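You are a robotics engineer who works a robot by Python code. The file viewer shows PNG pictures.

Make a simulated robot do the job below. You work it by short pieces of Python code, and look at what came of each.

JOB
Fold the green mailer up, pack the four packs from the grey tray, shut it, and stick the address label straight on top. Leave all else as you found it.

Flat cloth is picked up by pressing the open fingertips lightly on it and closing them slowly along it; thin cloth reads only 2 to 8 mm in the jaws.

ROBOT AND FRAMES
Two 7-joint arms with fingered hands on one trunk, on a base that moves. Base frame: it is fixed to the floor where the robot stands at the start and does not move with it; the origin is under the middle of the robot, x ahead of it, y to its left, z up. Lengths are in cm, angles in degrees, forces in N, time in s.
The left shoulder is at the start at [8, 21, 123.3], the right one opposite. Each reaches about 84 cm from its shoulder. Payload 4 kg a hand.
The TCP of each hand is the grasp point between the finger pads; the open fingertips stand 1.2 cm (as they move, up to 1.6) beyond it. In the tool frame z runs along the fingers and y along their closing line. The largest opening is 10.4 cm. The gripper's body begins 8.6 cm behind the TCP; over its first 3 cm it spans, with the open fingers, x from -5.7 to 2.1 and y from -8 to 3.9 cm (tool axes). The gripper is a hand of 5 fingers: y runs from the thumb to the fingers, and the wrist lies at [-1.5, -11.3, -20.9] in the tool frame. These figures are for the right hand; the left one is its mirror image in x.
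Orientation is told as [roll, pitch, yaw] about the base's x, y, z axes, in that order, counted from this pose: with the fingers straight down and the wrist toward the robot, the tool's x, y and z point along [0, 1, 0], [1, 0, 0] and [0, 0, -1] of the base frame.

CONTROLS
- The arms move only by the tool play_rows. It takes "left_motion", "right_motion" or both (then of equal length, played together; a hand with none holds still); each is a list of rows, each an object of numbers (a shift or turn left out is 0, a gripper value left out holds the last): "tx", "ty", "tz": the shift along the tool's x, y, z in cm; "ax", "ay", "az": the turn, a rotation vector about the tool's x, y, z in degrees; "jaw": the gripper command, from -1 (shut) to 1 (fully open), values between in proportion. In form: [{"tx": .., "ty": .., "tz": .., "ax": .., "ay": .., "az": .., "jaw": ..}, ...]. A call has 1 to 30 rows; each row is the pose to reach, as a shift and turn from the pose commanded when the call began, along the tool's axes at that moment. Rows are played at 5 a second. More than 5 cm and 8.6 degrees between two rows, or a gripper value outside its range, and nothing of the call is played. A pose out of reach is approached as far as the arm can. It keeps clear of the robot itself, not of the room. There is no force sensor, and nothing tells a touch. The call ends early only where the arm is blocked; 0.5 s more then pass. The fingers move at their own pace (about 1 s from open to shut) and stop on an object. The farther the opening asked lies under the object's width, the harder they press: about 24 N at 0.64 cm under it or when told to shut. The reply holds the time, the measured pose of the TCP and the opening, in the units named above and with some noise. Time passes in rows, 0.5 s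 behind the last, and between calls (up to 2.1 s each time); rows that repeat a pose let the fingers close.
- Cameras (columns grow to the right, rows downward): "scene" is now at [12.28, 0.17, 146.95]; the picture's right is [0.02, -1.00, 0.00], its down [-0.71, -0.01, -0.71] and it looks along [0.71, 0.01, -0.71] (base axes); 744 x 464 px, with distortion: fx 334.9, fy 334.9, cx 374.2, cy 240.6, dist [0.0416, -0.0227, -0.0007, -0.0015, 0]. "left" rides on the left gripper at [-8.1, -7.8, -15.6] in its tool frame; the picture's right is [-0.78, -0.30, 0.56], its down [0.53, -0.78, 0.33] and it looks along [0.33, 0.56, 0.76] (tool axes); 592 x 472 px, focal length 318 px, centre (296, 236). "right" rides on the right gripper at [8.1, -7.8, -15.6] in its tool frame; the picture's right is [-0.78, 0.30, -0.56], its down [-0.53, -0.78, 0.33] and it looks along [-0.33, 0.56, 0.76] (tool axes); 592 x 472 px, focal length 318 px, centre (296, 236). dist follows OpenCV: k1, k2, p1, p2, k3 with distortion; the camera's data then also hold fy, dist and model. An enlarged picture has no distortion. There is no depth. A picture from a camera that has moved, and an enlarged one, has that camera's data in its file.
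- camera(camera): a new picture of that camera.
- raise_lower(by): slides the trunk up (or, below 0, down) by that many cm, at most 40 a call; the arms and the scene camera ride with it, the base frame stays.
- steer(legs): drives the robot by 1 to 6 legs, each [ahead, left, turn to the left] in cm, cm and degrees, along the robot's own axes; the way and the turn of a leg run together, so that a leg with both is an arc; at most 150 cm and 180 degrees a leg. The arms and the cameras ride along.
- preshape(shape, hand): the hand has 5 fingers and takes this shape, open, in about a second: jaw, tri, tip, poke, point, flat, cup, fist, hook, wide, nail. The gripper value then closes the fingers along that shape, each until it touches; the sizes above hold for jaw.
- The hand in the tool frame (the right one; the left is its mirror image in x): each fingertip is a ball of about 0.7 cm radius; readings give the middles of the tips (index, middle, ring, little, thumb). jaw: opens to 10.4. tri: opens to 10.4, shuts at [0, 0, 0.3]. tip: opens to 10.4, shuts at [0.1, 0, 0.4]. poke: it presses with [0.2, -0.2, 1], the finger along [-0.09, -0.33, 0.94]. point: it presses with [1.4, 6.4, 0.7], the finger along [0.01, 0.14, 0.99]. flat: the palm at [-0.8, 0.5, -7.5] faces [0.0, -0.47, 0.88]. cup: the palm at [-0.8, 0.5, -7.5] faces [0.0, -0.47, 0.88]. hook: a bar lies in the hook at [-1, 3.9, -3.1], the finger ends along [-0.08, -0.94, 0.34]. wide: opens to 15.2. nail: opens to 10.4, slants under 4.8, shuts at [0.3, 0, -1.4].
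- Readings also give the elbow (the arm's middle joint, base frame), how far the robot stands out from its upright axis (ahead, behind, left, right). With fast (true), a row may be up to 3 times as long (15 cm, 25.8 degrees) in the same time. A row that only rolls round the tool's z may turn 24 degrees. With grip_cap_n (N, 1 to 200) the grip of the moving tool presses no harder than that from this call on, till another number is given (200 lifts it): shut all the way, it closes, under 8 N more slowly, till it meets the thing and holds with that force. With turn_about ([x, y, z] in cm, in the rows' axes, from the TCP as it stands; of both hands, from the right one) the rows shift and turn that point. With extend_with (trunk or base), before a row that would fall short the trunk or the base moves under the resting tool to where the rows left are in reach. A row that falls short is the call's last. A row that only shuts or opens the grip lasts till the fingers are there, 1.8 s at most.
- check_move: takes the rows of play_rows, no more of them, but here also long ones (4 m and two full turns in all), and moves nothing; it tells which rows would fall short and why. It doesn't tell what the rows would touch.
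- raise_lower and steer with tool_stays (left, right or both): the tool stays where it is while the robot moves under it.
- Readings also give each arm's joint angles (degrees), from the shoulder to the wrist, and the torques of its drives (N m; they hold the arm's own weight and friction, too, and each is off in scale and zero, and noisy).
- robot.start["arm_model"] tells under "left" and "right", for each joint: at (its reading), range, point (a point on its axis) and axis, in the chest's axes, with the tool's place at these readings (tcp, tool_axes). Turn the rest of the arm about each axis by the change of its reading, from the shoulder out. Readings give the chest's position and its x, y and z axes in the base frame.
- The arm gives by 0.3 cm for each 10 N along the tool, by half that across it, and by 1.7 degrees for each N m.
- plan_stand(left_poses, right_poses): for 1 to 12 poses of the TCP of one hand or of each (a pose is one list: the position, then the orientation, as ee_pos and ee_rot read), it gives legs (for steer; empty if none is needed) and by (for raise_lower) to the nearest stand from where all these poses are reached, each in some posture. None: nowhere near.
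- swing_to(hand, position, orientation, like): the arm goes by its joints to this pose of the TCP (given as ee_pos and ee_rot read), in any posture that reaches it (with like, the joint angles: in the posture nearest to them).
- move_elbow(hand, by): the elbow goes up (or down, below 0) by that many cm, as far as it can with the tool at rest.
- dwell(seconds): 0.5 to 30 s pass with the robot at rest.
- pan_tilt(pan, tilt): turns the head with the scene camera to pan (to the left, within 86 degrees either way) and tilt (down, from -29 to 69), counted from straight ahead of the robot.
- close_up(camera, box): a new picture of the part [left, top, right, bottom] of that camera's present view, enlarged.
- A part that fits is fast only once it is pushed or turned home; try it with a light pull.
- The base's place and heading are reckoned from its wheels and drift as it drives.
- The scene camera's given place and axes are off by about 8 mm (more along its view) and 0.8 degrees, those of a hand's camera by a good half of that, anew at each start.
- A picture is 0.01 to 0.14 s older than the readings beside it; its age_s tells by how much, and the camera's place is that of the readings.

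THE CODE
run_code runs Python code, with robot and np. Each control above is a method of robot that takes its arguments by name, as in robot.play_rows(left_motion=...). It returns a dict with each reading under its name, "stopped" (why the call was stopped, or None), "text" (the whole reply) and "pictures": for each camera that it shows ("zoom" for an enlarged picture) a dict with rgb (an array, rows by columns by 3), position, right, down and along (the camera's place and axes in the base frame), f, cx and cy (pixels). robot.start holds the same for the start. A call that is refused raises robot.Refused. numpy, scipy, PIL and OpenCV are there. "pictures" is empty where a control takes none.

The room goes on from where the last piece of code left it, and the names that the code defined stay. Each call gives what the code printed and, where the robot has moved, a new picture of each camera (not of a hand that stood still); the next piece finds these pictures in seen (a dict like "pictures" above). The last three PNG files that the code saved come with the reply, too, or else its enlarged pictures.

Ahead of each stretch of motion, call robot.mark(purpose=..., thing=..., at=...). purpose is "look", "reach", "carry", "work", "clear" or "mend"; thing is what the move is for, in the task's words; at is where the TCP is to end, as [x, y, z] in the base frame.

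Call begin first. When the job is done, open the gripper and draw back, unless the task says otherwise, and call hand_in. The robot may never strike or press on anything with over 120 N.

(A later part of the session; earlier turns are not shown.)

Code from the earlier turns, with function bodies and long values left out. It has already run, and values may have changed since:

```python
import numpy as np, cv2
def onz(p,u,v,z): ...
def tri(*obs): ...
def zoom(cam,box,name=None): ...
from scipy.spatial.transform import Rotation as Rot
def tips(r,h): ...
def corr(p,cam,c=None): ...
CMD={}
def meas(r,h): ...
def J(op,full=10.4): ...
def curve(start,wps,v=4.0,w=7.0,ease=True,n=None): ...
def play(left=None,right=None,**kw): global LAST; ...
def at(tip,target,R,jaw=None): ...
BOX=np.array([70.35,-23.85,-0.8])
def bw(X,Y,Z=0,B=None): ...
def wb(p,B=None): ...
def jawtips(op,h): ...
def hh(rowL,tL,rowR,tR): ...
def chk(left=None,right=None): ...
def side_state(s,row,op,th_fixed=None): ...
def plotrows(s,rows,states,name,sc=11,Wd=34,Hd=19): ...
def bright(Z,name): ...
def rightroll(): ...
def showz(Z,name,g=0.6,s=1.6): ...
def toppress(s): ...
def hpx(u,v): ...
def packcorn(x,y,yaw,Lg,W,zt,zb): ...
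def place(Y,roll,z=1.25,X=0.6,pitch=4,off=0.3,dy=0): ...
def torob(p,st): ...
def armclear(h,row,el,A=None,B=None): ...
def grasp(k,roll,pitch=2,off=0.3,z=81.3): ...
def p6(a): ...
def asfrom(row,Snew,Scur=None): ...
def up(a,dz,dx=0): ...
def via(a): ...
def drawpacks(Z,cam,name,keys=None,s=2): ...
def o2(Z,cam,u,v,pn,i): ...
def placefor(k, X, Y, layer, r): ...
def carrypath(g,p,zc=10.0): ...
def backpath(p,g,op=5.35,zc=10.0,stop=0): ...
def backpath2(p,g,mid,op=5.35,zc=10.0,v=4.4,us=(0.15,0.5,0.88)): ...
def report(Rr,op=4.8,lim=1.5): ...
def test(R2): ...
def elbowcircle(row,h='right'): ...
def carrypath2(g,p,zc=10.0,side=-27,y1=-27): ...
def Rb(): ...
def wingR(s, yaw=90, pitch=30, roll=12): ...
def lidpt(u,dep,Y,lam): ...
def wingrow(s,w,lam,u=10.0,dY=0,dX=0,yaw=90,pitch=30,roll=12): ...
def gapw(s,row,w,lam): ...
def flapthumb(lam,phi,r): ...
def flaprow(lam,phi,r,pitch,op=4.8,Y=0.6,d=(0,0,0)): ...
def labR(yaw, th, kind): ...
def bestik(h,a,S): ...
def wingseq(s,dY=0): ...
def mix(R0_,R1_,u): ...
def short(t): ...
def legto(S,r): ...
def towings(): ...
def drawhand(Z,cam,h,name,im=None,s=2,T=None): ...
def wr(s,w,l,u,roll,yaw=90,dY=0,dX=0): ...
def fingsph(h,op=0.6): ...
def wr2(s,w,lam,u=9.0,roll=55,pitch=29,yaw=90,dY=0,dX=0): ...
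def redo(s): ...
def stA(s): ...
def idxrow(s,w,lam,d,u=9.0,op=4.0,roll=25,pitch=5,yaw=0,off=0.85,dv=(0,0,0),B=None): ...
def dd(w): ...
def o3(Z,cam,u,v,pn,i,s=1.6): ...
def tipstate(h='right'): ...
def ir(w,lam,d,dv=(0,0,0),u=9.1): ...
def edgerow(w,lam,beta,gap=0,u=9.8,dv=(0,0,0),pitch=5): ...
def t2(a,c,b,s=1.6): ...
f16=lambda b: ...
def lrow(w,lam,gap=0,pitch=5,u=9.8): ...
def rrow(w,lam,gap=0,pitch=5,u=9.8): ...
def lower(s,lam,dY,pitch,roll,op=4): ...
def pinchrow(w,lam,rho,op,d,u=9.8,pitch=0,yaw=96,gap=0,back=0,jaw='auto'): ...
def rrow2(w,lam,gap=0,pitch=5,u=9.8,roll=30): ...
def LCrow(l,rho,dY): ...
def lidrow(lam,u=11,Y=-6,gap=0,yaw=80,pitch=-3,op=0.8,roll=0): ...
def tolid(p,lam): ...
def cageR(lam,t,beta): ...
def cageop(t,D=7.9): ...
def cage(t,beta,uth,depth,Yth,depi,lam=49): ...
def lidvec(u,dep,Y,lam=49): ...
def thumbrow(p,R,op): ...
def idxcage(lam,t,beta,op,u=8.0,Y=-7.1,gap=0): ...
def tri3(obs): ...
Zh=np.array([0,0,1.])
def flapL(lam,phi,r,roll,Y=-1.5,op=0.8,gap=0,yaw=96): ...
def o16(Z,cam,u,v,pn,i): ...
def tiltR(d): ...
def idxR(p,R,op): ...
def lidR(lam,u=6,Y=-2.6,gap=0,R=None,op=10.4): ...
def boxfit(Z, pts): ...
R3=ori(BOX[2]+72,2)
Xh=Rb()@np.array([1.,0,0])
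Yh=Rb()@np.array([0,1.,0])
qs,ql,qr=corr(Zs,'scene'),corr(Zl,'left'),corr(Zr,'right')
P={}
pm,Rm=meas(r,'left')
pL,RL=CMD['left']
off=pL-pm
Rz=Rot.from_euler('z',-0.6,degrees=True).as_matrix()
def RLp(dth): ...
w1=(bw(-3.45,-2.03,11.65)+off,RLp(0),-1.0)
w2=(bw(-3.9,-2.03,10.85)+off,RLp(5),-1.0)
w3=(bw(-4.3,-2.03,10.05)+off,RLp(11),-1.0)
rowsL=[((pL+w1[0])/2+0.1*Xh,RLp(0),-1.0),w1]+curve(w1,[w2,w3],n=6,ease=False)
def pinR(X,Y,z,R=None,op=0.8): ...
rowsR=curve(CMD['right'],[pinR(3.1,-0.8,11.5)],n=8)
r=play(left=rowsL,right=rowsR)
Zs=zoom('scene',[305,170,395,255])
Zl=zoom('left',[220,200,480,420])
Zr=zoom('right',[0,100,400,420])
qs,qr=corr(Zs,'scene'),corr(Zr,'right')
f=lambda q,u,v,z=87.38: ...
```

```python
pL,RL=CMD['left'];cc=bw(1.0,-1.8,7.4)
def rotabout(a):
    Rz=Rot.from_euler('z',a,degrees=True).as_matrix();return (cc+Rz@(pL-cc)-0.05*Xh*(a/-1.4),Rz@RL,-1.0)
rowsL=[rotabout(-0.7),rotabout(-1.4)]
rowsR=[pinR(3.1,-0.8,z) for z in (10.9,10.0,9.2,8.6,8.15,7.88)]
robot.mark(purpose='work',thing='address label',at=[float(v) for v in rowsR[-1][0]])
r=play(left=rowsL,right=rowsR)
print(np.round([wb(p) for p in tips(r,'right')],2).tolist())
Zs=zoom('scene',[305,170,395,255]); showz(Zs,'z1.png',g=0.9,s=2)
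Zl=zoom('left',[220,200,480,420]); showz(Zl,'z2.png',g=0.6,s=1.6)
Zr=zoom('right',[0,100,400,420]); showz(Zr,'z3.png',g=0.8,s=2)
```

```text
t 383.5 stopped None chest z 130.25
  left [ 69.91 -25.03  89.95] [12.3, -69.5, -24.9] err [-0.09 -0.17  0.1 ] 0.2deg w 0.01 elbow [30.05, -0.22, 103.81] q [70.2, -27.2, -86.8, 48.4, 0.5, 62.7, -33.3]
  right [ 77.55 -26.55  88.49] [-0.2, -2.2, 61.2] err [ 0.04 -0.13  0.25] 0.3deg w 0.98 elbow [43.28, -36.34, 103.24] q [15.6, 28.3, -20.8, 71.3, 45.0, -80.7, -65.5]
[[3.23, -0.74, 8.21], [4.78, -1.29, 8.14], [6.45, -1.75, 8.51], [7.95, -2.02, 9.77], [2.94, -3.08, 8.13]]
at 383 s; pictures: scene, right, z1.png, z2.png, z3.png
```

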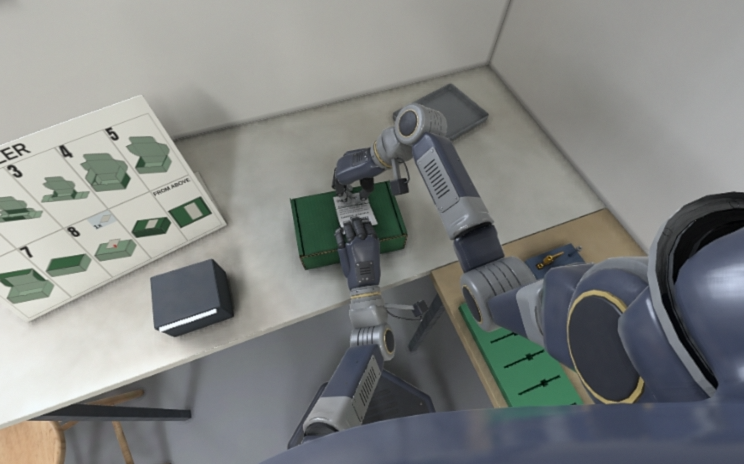

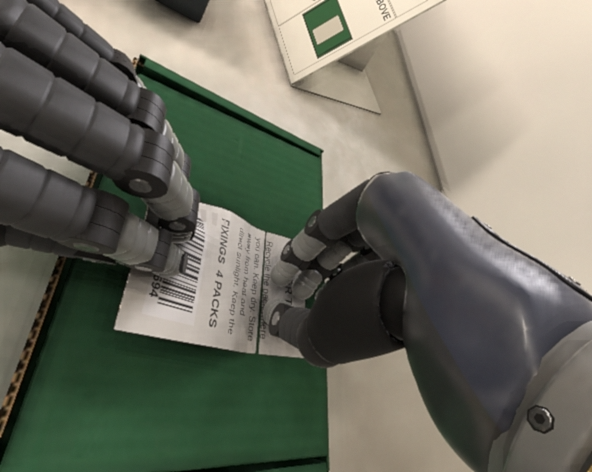

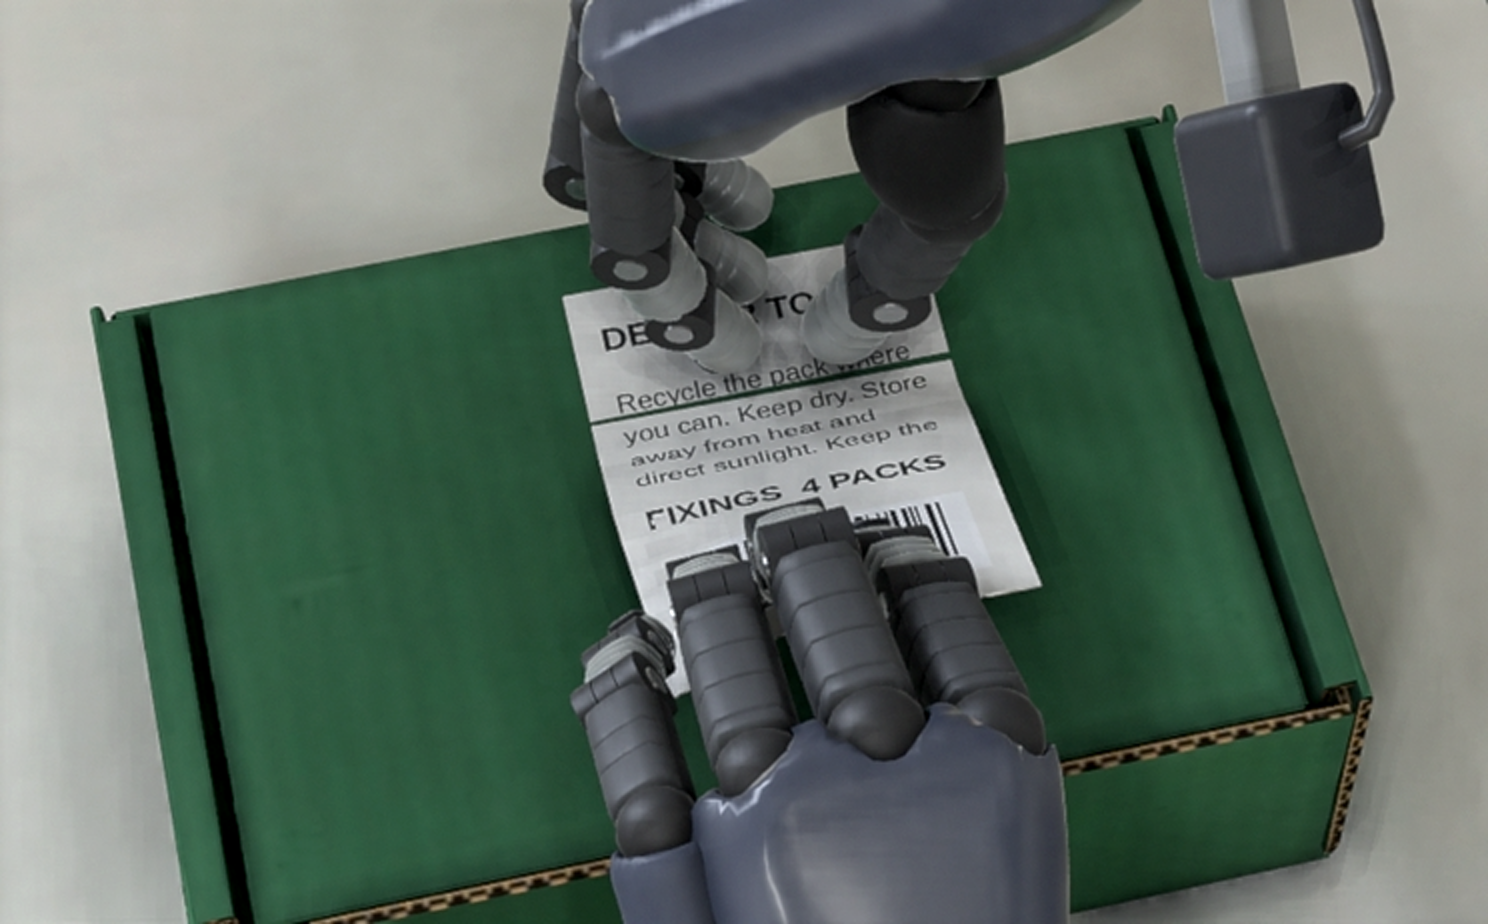

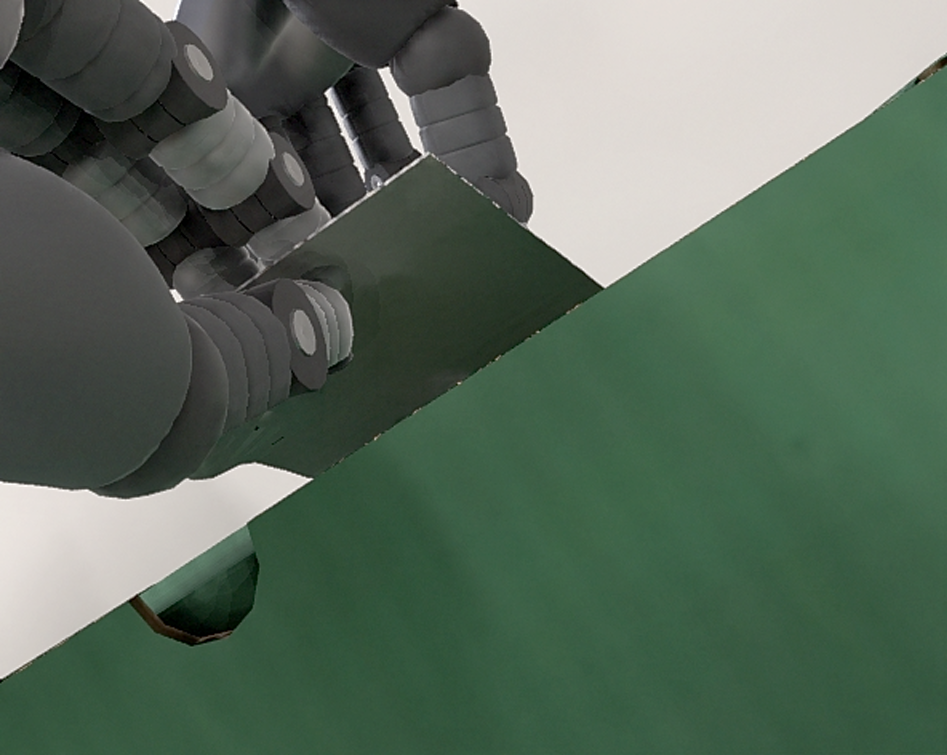

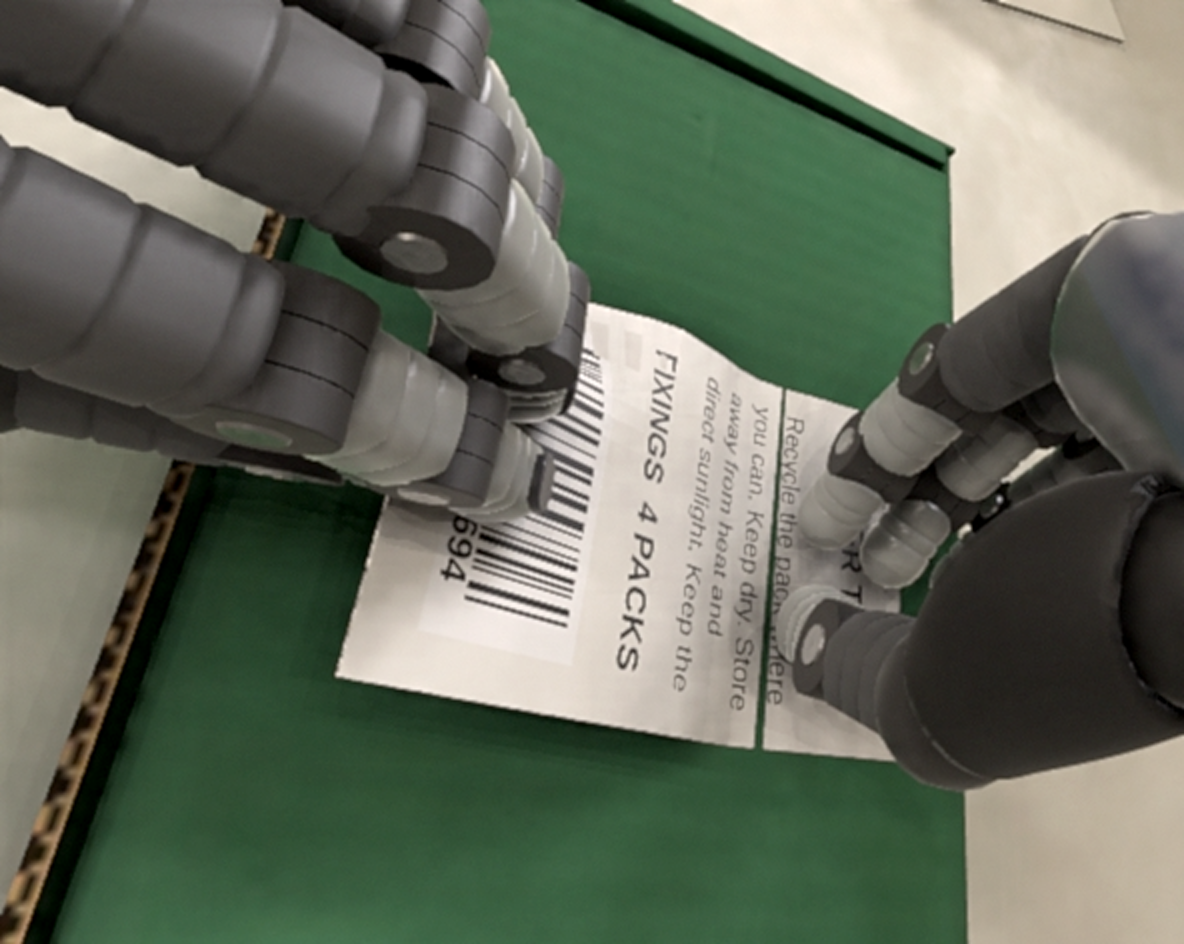

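```python
pL,RL=CMD['left'];o=J(1.5)
rowsL=[(pL+0.1*Zh,RL,o),(pL+0.3*Zh,RL,o),(pL+0.3*Zh-0.6*Xh,RL,o),(pL+0.3*Zh-1.6*Xh,RL,o),(pL+0.3*Zh-2.9*Xh,RL,o),(pL+0.2*Zh-4.2*Xh,RL,o),(pL+0.1*Zh-5.0*Xh,RL,o)]
robot.mark(purpose='clear',thing='address label',at=[float(v) for v in rowsL[-1][0]])
r=play(left=rowsL)
Zs=zoom('scene',[305,175,395,260]); showz(Zs,'z1.png',g=0.9,s=2)
Zr=zoom('right',[0,100,400,420]); showz(Zr,'z3.png',g=0.8,s=2)
print(np.round([wb(p) for p in tips(r,'left')],2).tolist())
```

```text
t 387.2 stopped None chest z 130.25
  left [ 65.09 -24.24  90.  ] [12.1, -69.4, -24.6] err [ 0.   -0.3   0.05] 0.3deg w 1.46 elbow [28.01, 3.58, 102.98] q [53.4, -24.6, -82.8, 52.8, 13.0, 66.0, -40.1]
[[-8.44, -2.71, 11.07], [-8.35, -1.12, 11.43], [-8.66, 0.55, 11.6], [-9.7, 2.15, 12.35], [-9.55, -1.83, 8.27]]
at 387 s; pictures: scene, left, z1.png, z3.png
```

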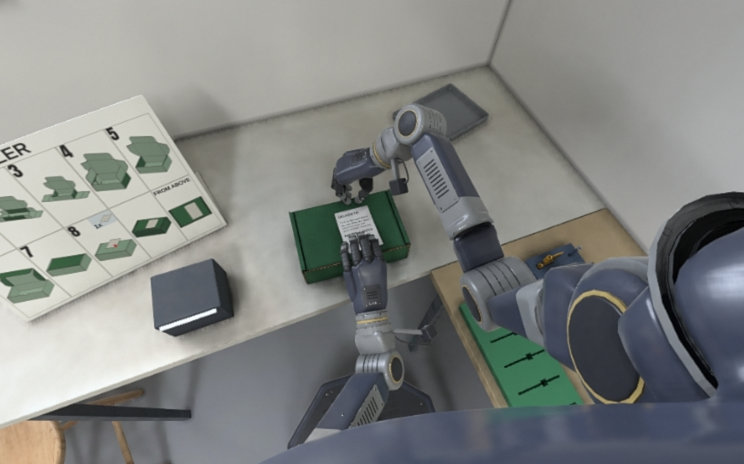

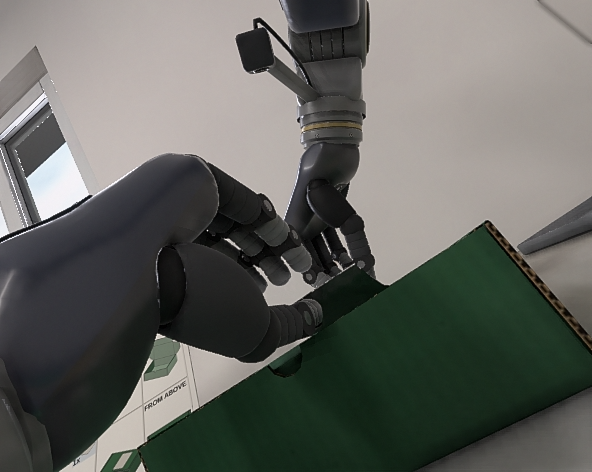

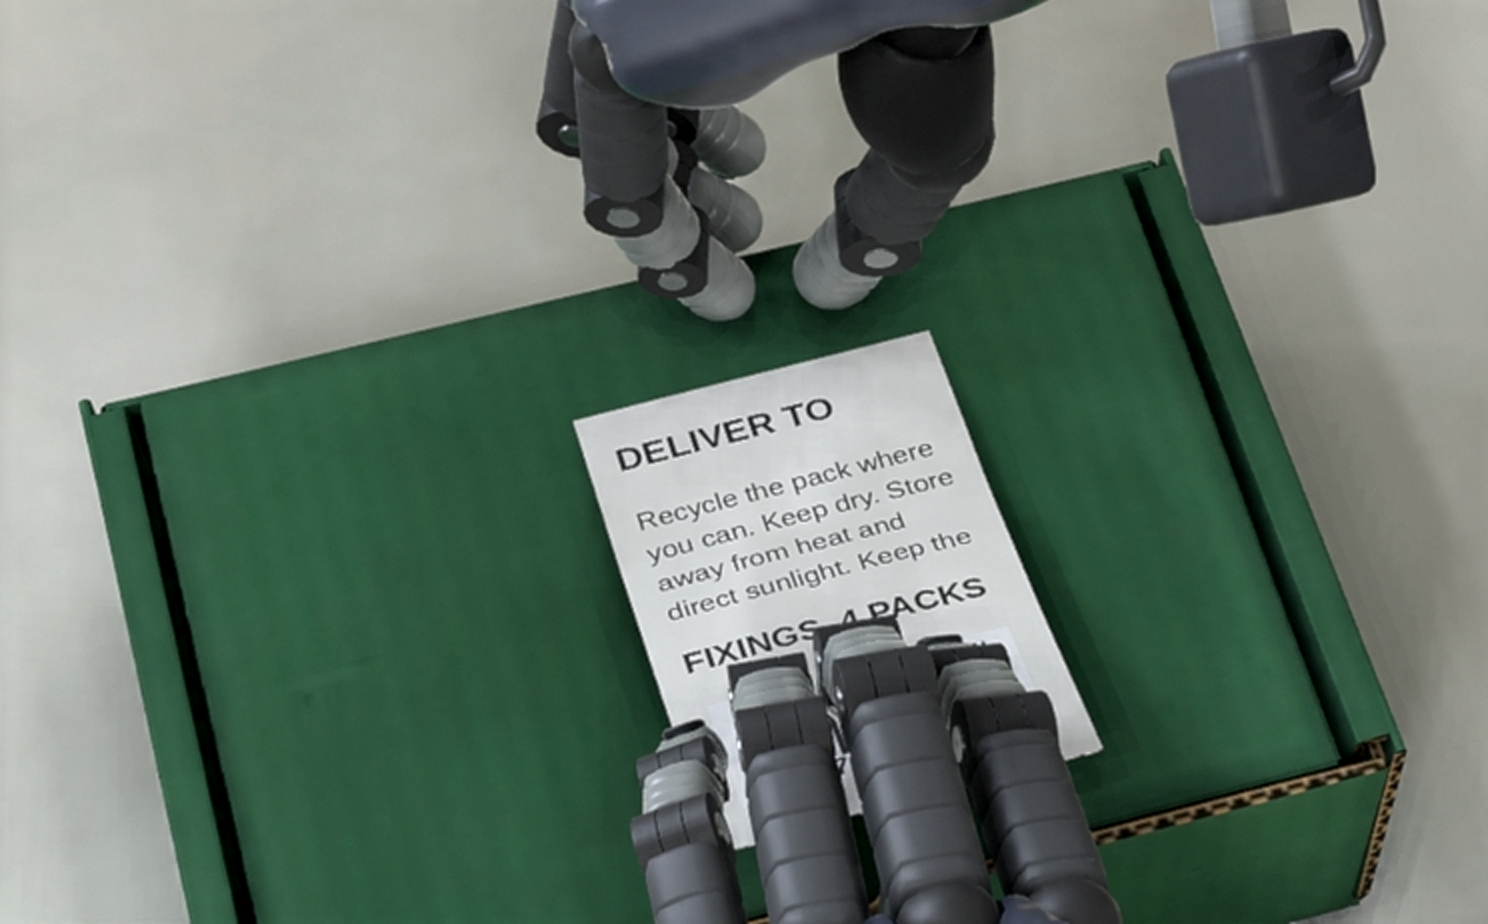

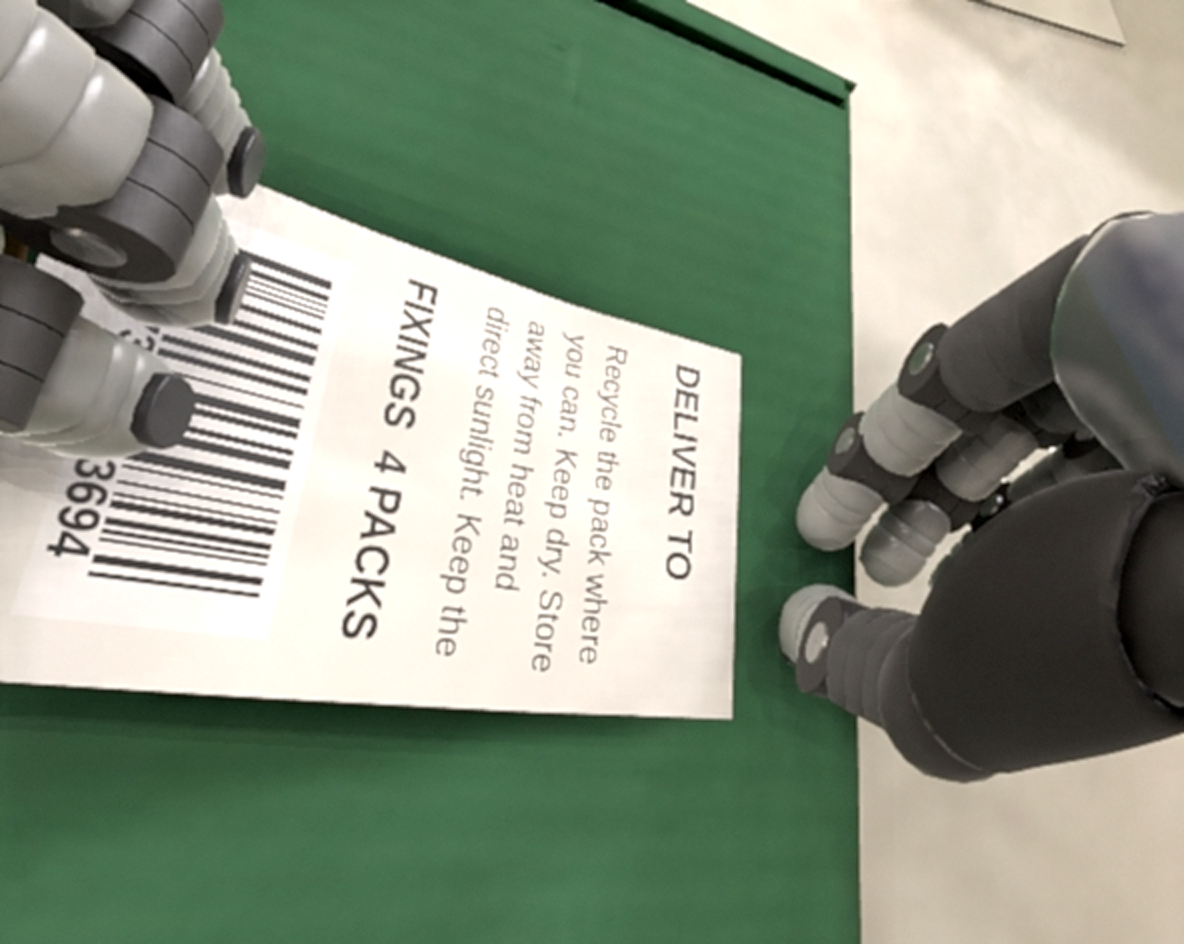

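```python
BOXold=BOX.copy()
Zs2=zoom('scene',[275,175,425,300]); showz(Zs2,'z1.png',g=0.9,s=2)
Zl=zoom('left',[250,240,410,370]); showz(Zl,'z2.png',g=0.45,s=2)
Zr2=zoom('right',[0,60,300,400]); showz(Zr2,'z3.png',g=0.8,s=2)
print(r['left_fingertips'],r['right_fingertips'],r['right_ee_pos'],CMD['right'][0])
```

```text
[[-0.6, 1.35, 0.43], [1.02, 1.58, 0.36], [2.68, 1.49, -0.02], [4.28, 1.7, -1.28], [0.02, -1.73, 0.34]] [[0.54, 1.1, 0.32], [-1.1, 1.06, 0.39], [-2.83, 1.16, 0.03], [-4.35, 1.42, -1.21], [-0.02, -1.08, 0.26]] [77.4, -26.47, 88.63] [ 77.51 -26.42  88.24]
at 387 s; pictures: z1.png, z2.png, z3.png
```

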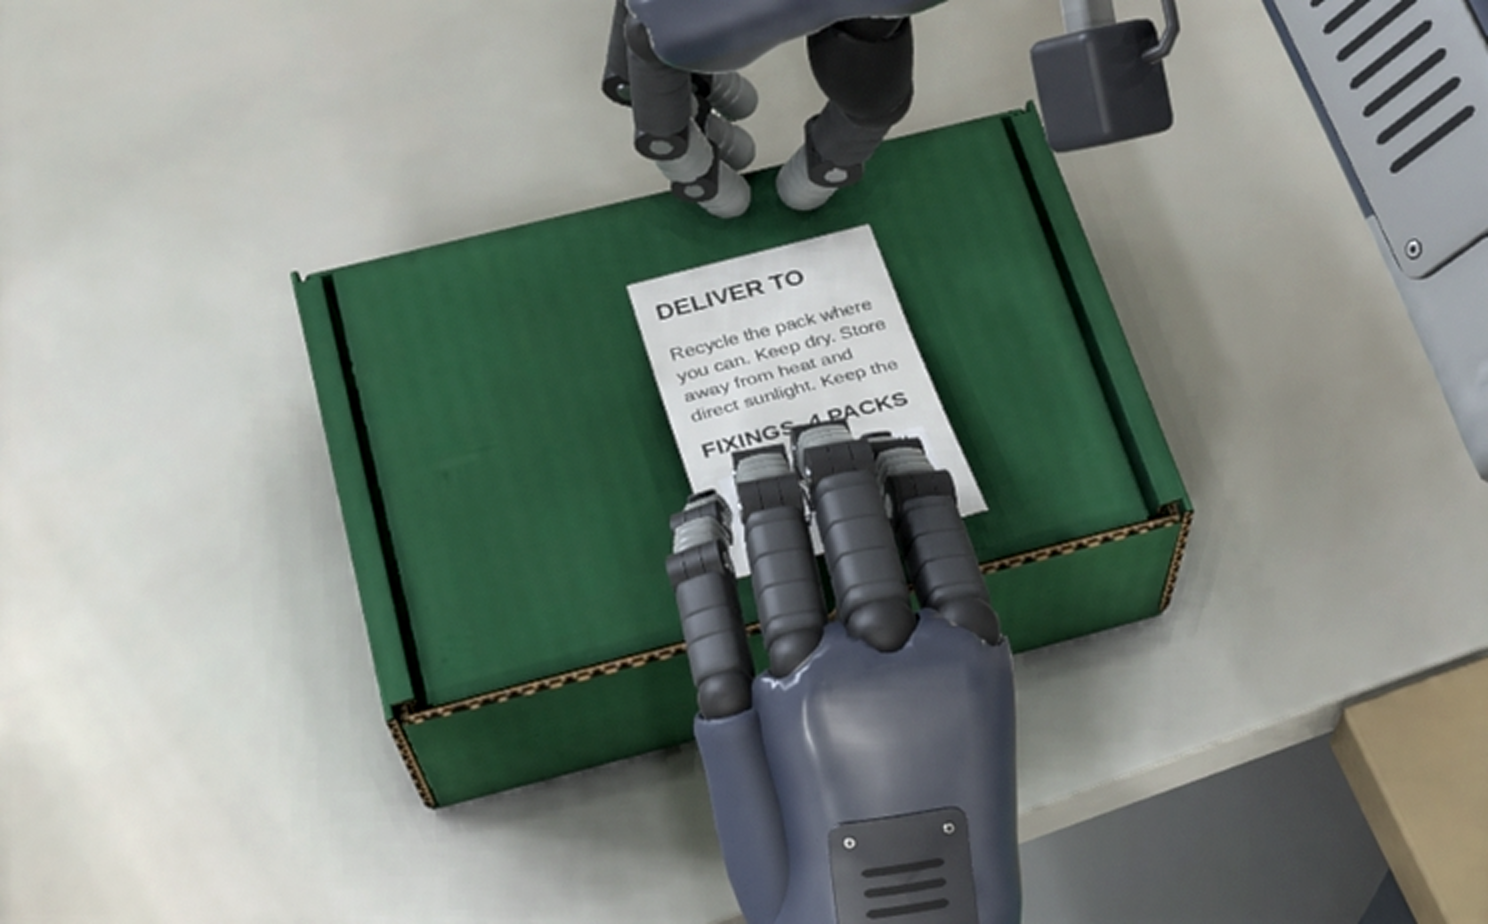

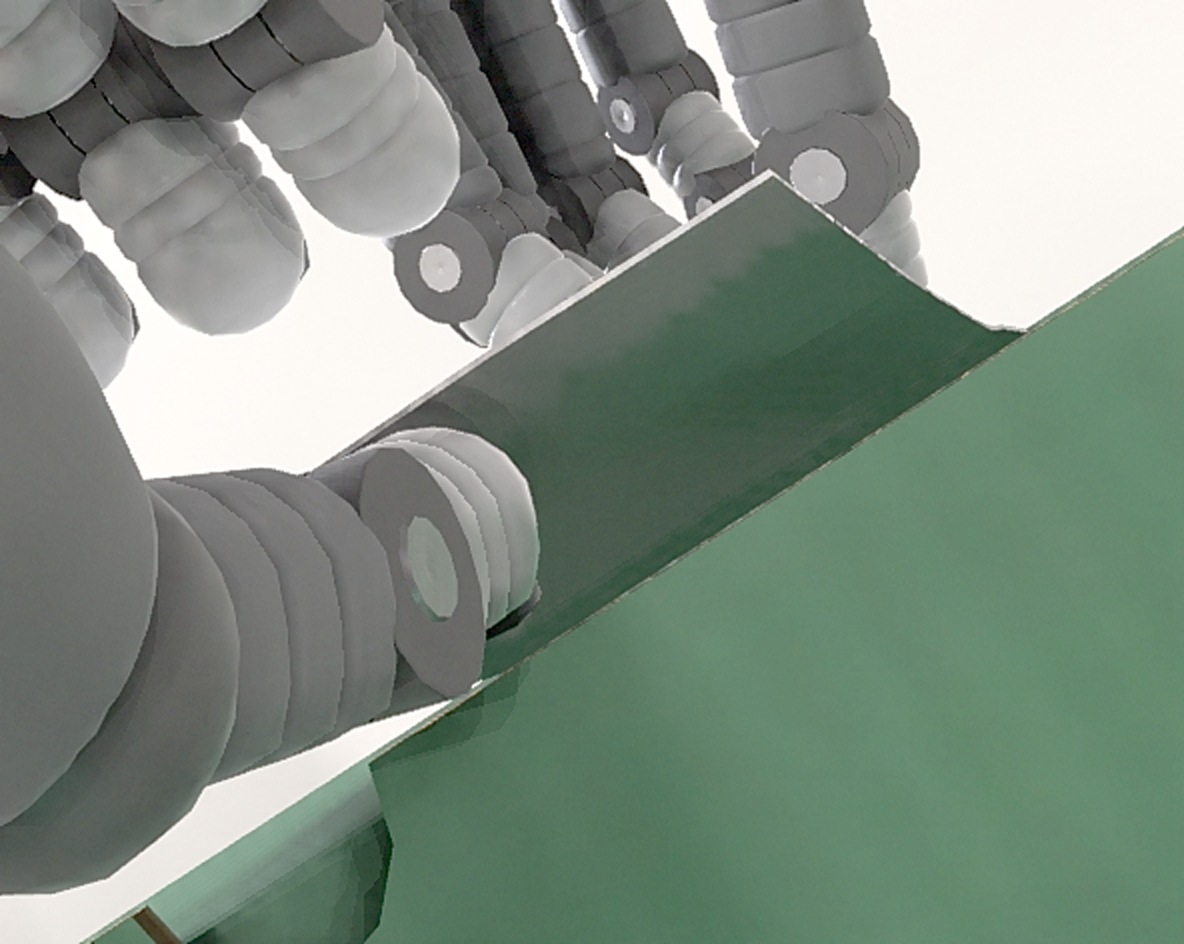

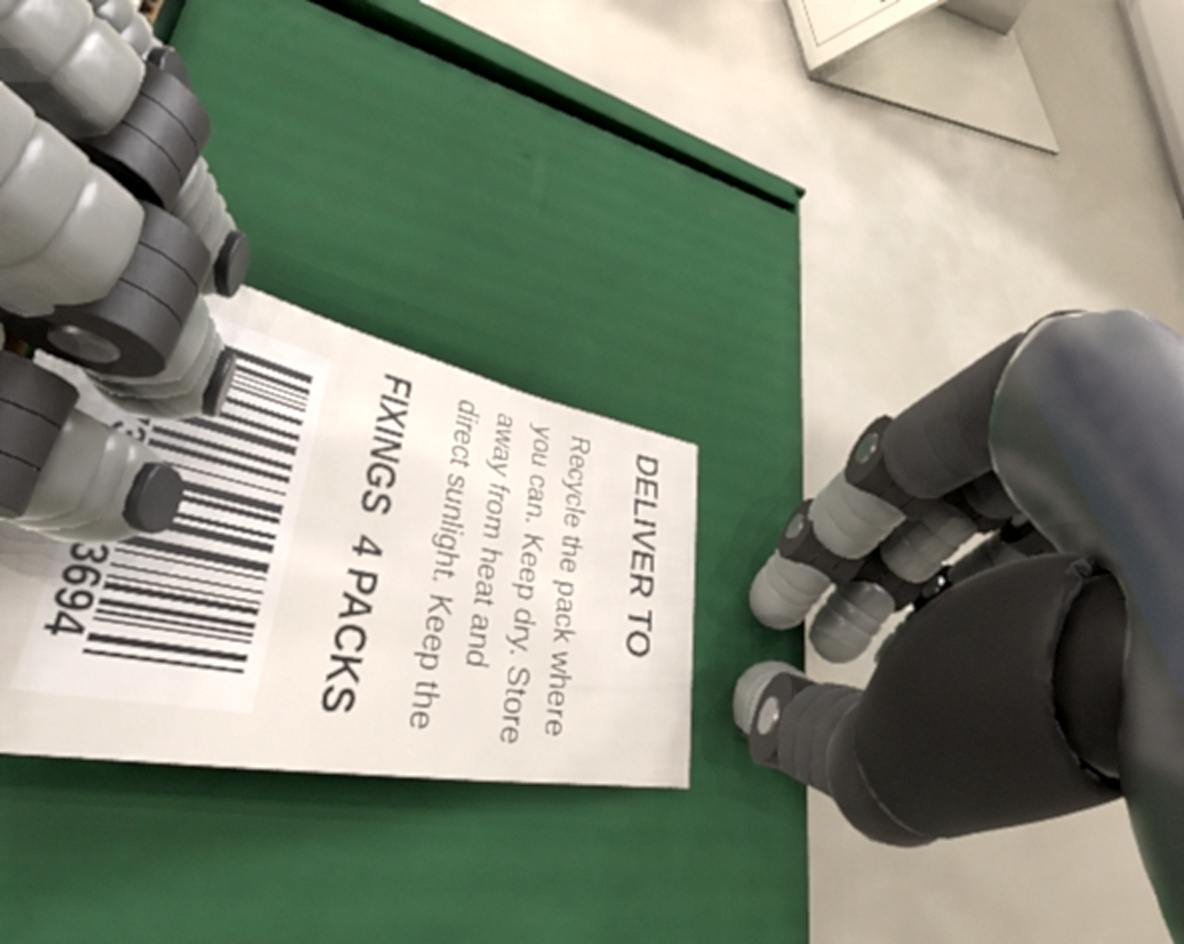

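```python
B1=boxfit(Zs2,[(292,273,7.45,11.62,7.35),(387,720,-7.45,11.62,7.35),(1194,511,-7.45,-11.62,7.35),(1031,102,7.45,-11.62,7.35),(433,807,-7.45,11.5,0),(1164,613,-7.45,-11.5,0)])
BOX[:]=B1;Xh=Rb()@np.array([1.,0,0]);Yh=Rb()@np.array([0,1.,0])
qs,ql,qr=corr(Zs2,'scene'),corr(Zl,'left'),corr(Zr2,'right')
print('FL',f(qs,626,286),f(qr,697,446),wb(tri((qs,*hpx(626,286)),(qr,*hpx(697,446)))[0]).round(2))
print('FR',f(qs,868,224),f(qr,689,788),wb(tri((qs,*hpx(868,224)),(qr,*hpx(689,788)))[0]).round(2))
print('NR',wb(tri((qs,*hpx(989,509)),(ql,*hpx(771,170)))[0]).round(2))
print('lid back',f(qs,335,271),f(qs,660,196),f(qs,1000,117),f(qr,800,215),f(qr,809,930))
print('L',np.round([wb(p) for p in tips(r,'left')],2).tolist())
print('R',np.round([wb(p) for p in tips(r,'right')],2).tolist())
pm,Rm=meas(r,'left');print('IP',wb(pm+Rm@np.array([0,-2.35,-1.75])).round(2))
print(np.round(BOX-BOXold,2))
```

```text
[ 71.64 -23.04  -7.94] 0.15
FL [4.28 2.18 7.38] [4.46 2.21 7.38] [4.4  2.19 7.34]
FR [ 4.43 -5.4   7.38] [ 4.65 -5.4   7.38] [ 4.66 -5.41  7.18]
NR [-6.82 -5.66  9.25]
lid back [ 7.2  10.44  7.38] [7.16 0.43 7.38] [  7.14 -10.46   7.38] [ 7.41 10.63  7.38] [ 7.49 -8.01  7.38]
L [[-5.52, -2.85, 11.07], [-5.36, -1.26, 11.43], [-5.59, 0.42, 11.6], [-6.55, 2.06, 12.35], [-6.58, -1.92, 8.27]]
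R [[6.07, -1.37, 8.35], [7.59, -1.99, 8.28], [9.24, -2.53, 8.65], [10.73, -2.87, 9.91], [5.82, -3.61, 8.33]]
IP [-8.75 -1.75  8.4 ]
[-2.93  0.95  2.68]
at 387 s; pictures: none, as the robot has not moved
```

```python
pL,RL=CMD['left'];pR,RR=CMD['right']
rowsR=[(pR+z*Zh,RR,J(0.8)) for z in (0.6,1.5,2.5,3.2,3.5,3.5)]
rowsL=[(pL+d*Xh+0.15*Zh*min(1,d*3),RL,J(1.5)) for d in (0,0,0.15,0.45,0.8,1.1)]
robot.mark(purpose='mend',thing='address label',at=[float(v) for v in rowsL[-1][0]])
r=play(left=rowsL,right=rowsR)
Zs2=zoom('scene',[275,175,425,300]); showz(Zs2,'z1.png',g=0.9,s=2)
Zl=zoom('left',[250,240,410,370]); showz(Zl,'z2.png',g=0.45,s=2)
Zr2=zoom('right',[0,60,330,400]); showz(Zr2,'z3.png',g=0.8,s=2)
```

```text
t 389.4 stopped None chest z 130.36
  left [ 66.2  -24.35  90.46] [12.2, -69.5, -24.8] err [ 0.02 -0.26  0.36] 0.2deg w 1.74 elbow [28.08, 2.9, 102.87] q [55.8, -24.4, -84.2, 52.8, 12.4, 64.9, -39.6]
  right [ 77.42 -26.6   91.71] [-0.1, -2.2, 61.2] err [-0.09 -0.18 -0.03] 0.3deg w 0.89 elbow [44.01, -36.74, 103.37] q [17.1, 30.1, -22.8, 75.6, 46.0, -84.5, -61.2]
at 389 s; pictures: scene, right, left, z1.png, z2.png, z3.png
```

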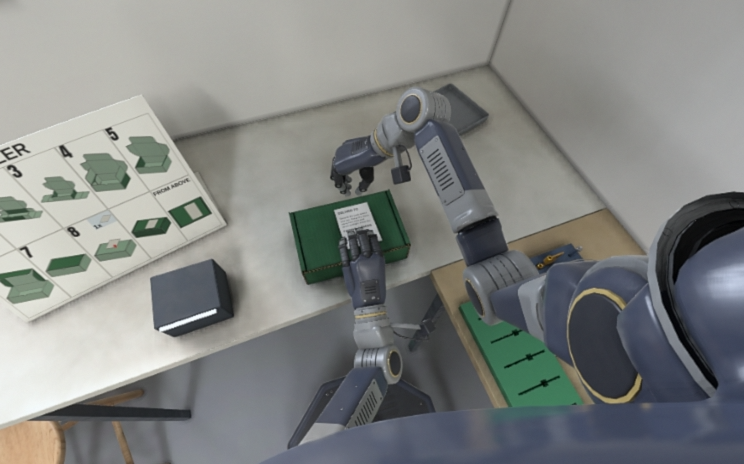

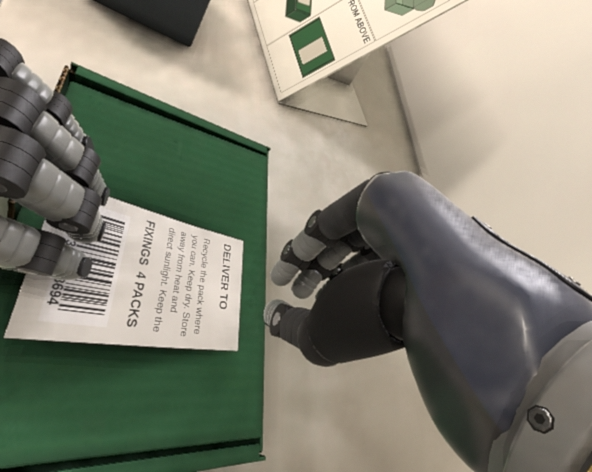

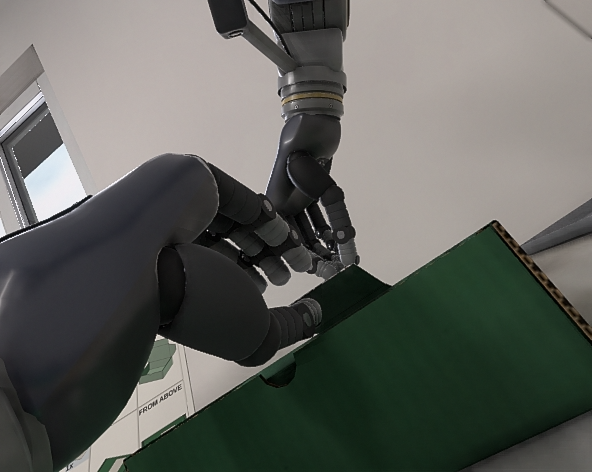

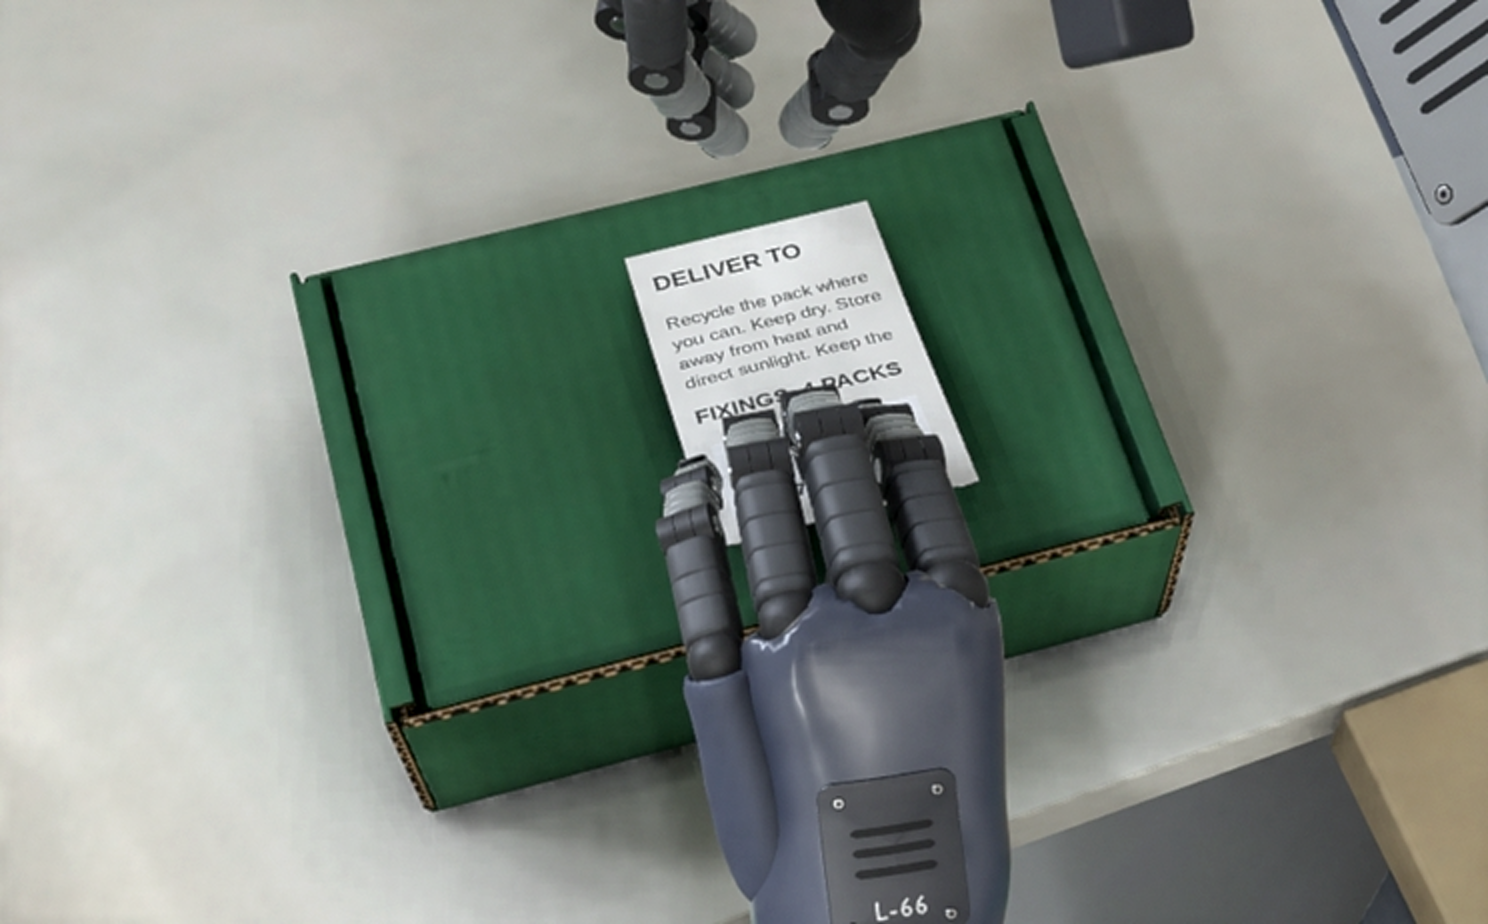

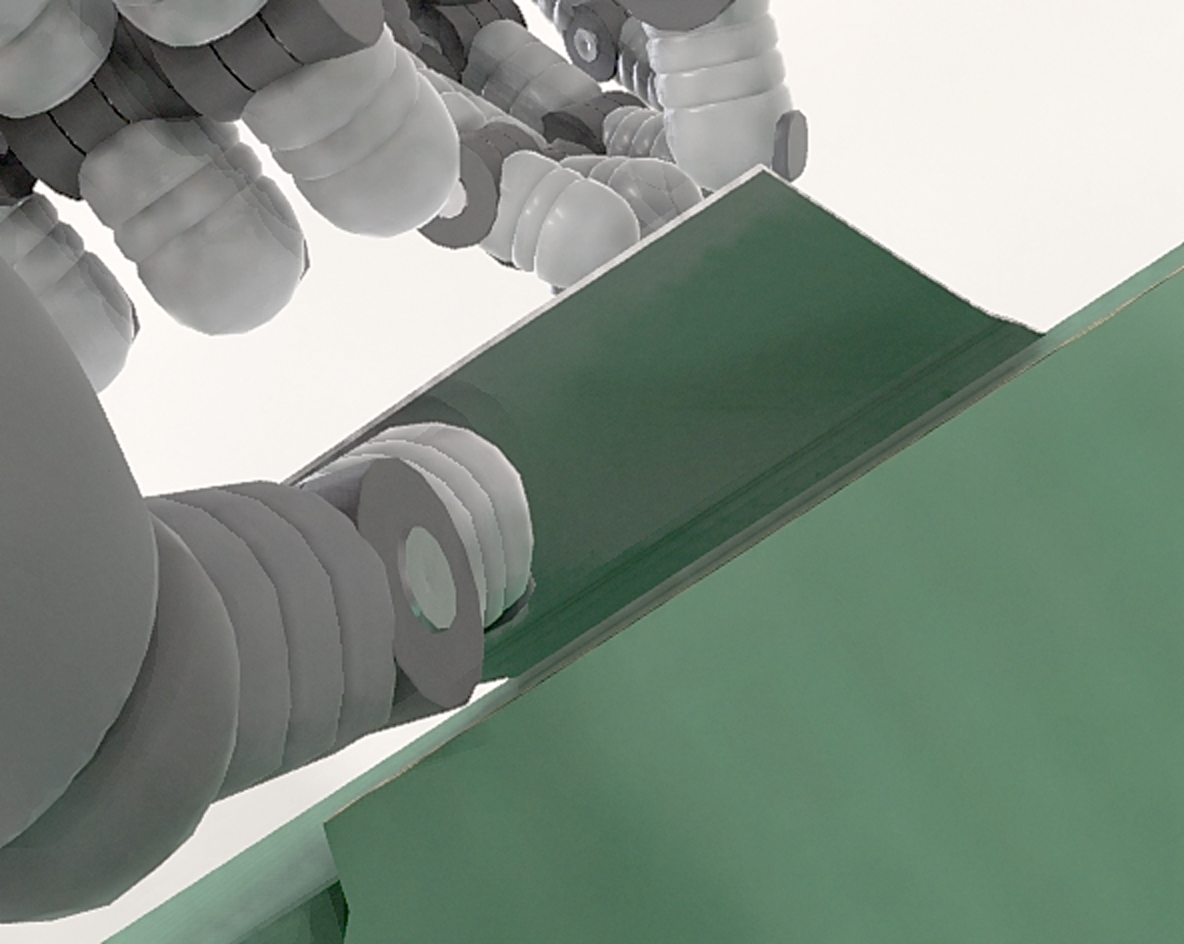

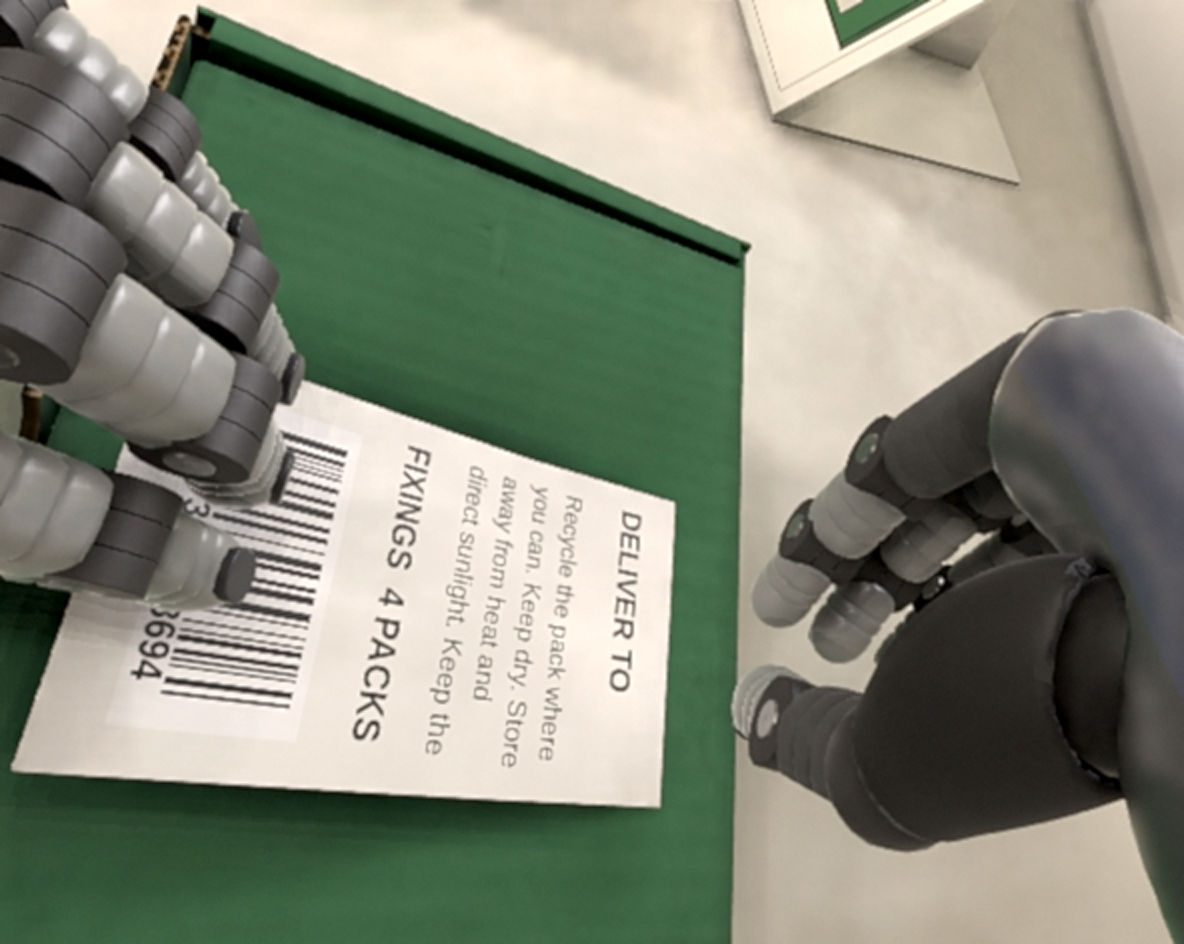

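```python
B1=boxfit(Zs2,[(291,275,7.45,11.62,7.35),(387,723,-7.45,11.62,7.35),(1194,514,-7.45,-11.62,7.35),(1031,102,7.45,-11.62,7.35),(433,810,-7.45,11.5,0),(1164,616,-7.45,-11.5,0)])
BOX[:]=B1;Xh=Rb()@np.array([1.,0,0]);Yh=Rb()@np.array([0,1.,0])
qs,ql,qr=corr(Zs2,'scene'),corr(Zl,'left'),corr(Zr2,'right')
print('FL',f(qs,624,258),f(qr,675,502),wb(tri((qs,*hpx(624,258)),(qr,*hpx(675,502)))[0]).round(2))
print('FR',f(qs,866,201),f(qr,660,807),wb(tri((qs,*hpx(866,201)),(qr,*hpx(660,807)))[0]).round(2))
print('NR',wb(tri((qs,*hpx(979,481)),(ql,*hpx(762,164)),(qr,*hpx(12,769)))[0]).round(2))
print('lid back',f(qs,335,271),f(qs,660,196),f(qs,1000,117),f(qr,744,275),f(qr,731,930))
print('L',np.round([wb(p) for p in tips(r,'left')],2).tolist(),r['left_fingertips'])
Zl=zoom('left',[280,275,345,330]); showz(Zl,'z2.png',g=0.4,s=2)
```

```text
[ 71.64 -23.04  -7.92] 0.16
FL [5.33 1.98 7.38] [5.48 2.19 7.38] [5.27 2.02 7.63]
FR [ 5.32 -5.6   7.38] [ 5.54 -5.49  7.38] [ 5.45 -5.55  7.36]
NR [-5.83 -5.58  9.5 ]
lid back [ 7.27 10.4   7.38] [7.22 0.41 7.38] [  7.19 -10.48   7.38] [ 7.42 10.56  7.38] [ 7.48 -8.09  7.38]
L [[-4.41, -2.8, 11.53], [-4.24, -1.21, 11.89], [-4.47, 0.47, 12.06], [-5.43, 2.11, 12.81], [-5.58, -1.93, 8.79]] [[-0.6, 1.35, 0.43], [1.02, 1.58, 0.36], [2.68, 1.49, -0.02], [4.28, 1.7, -1.28], [-0.05, -1.7, 0.21]]
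at 389 s; pictures: z2.png
```

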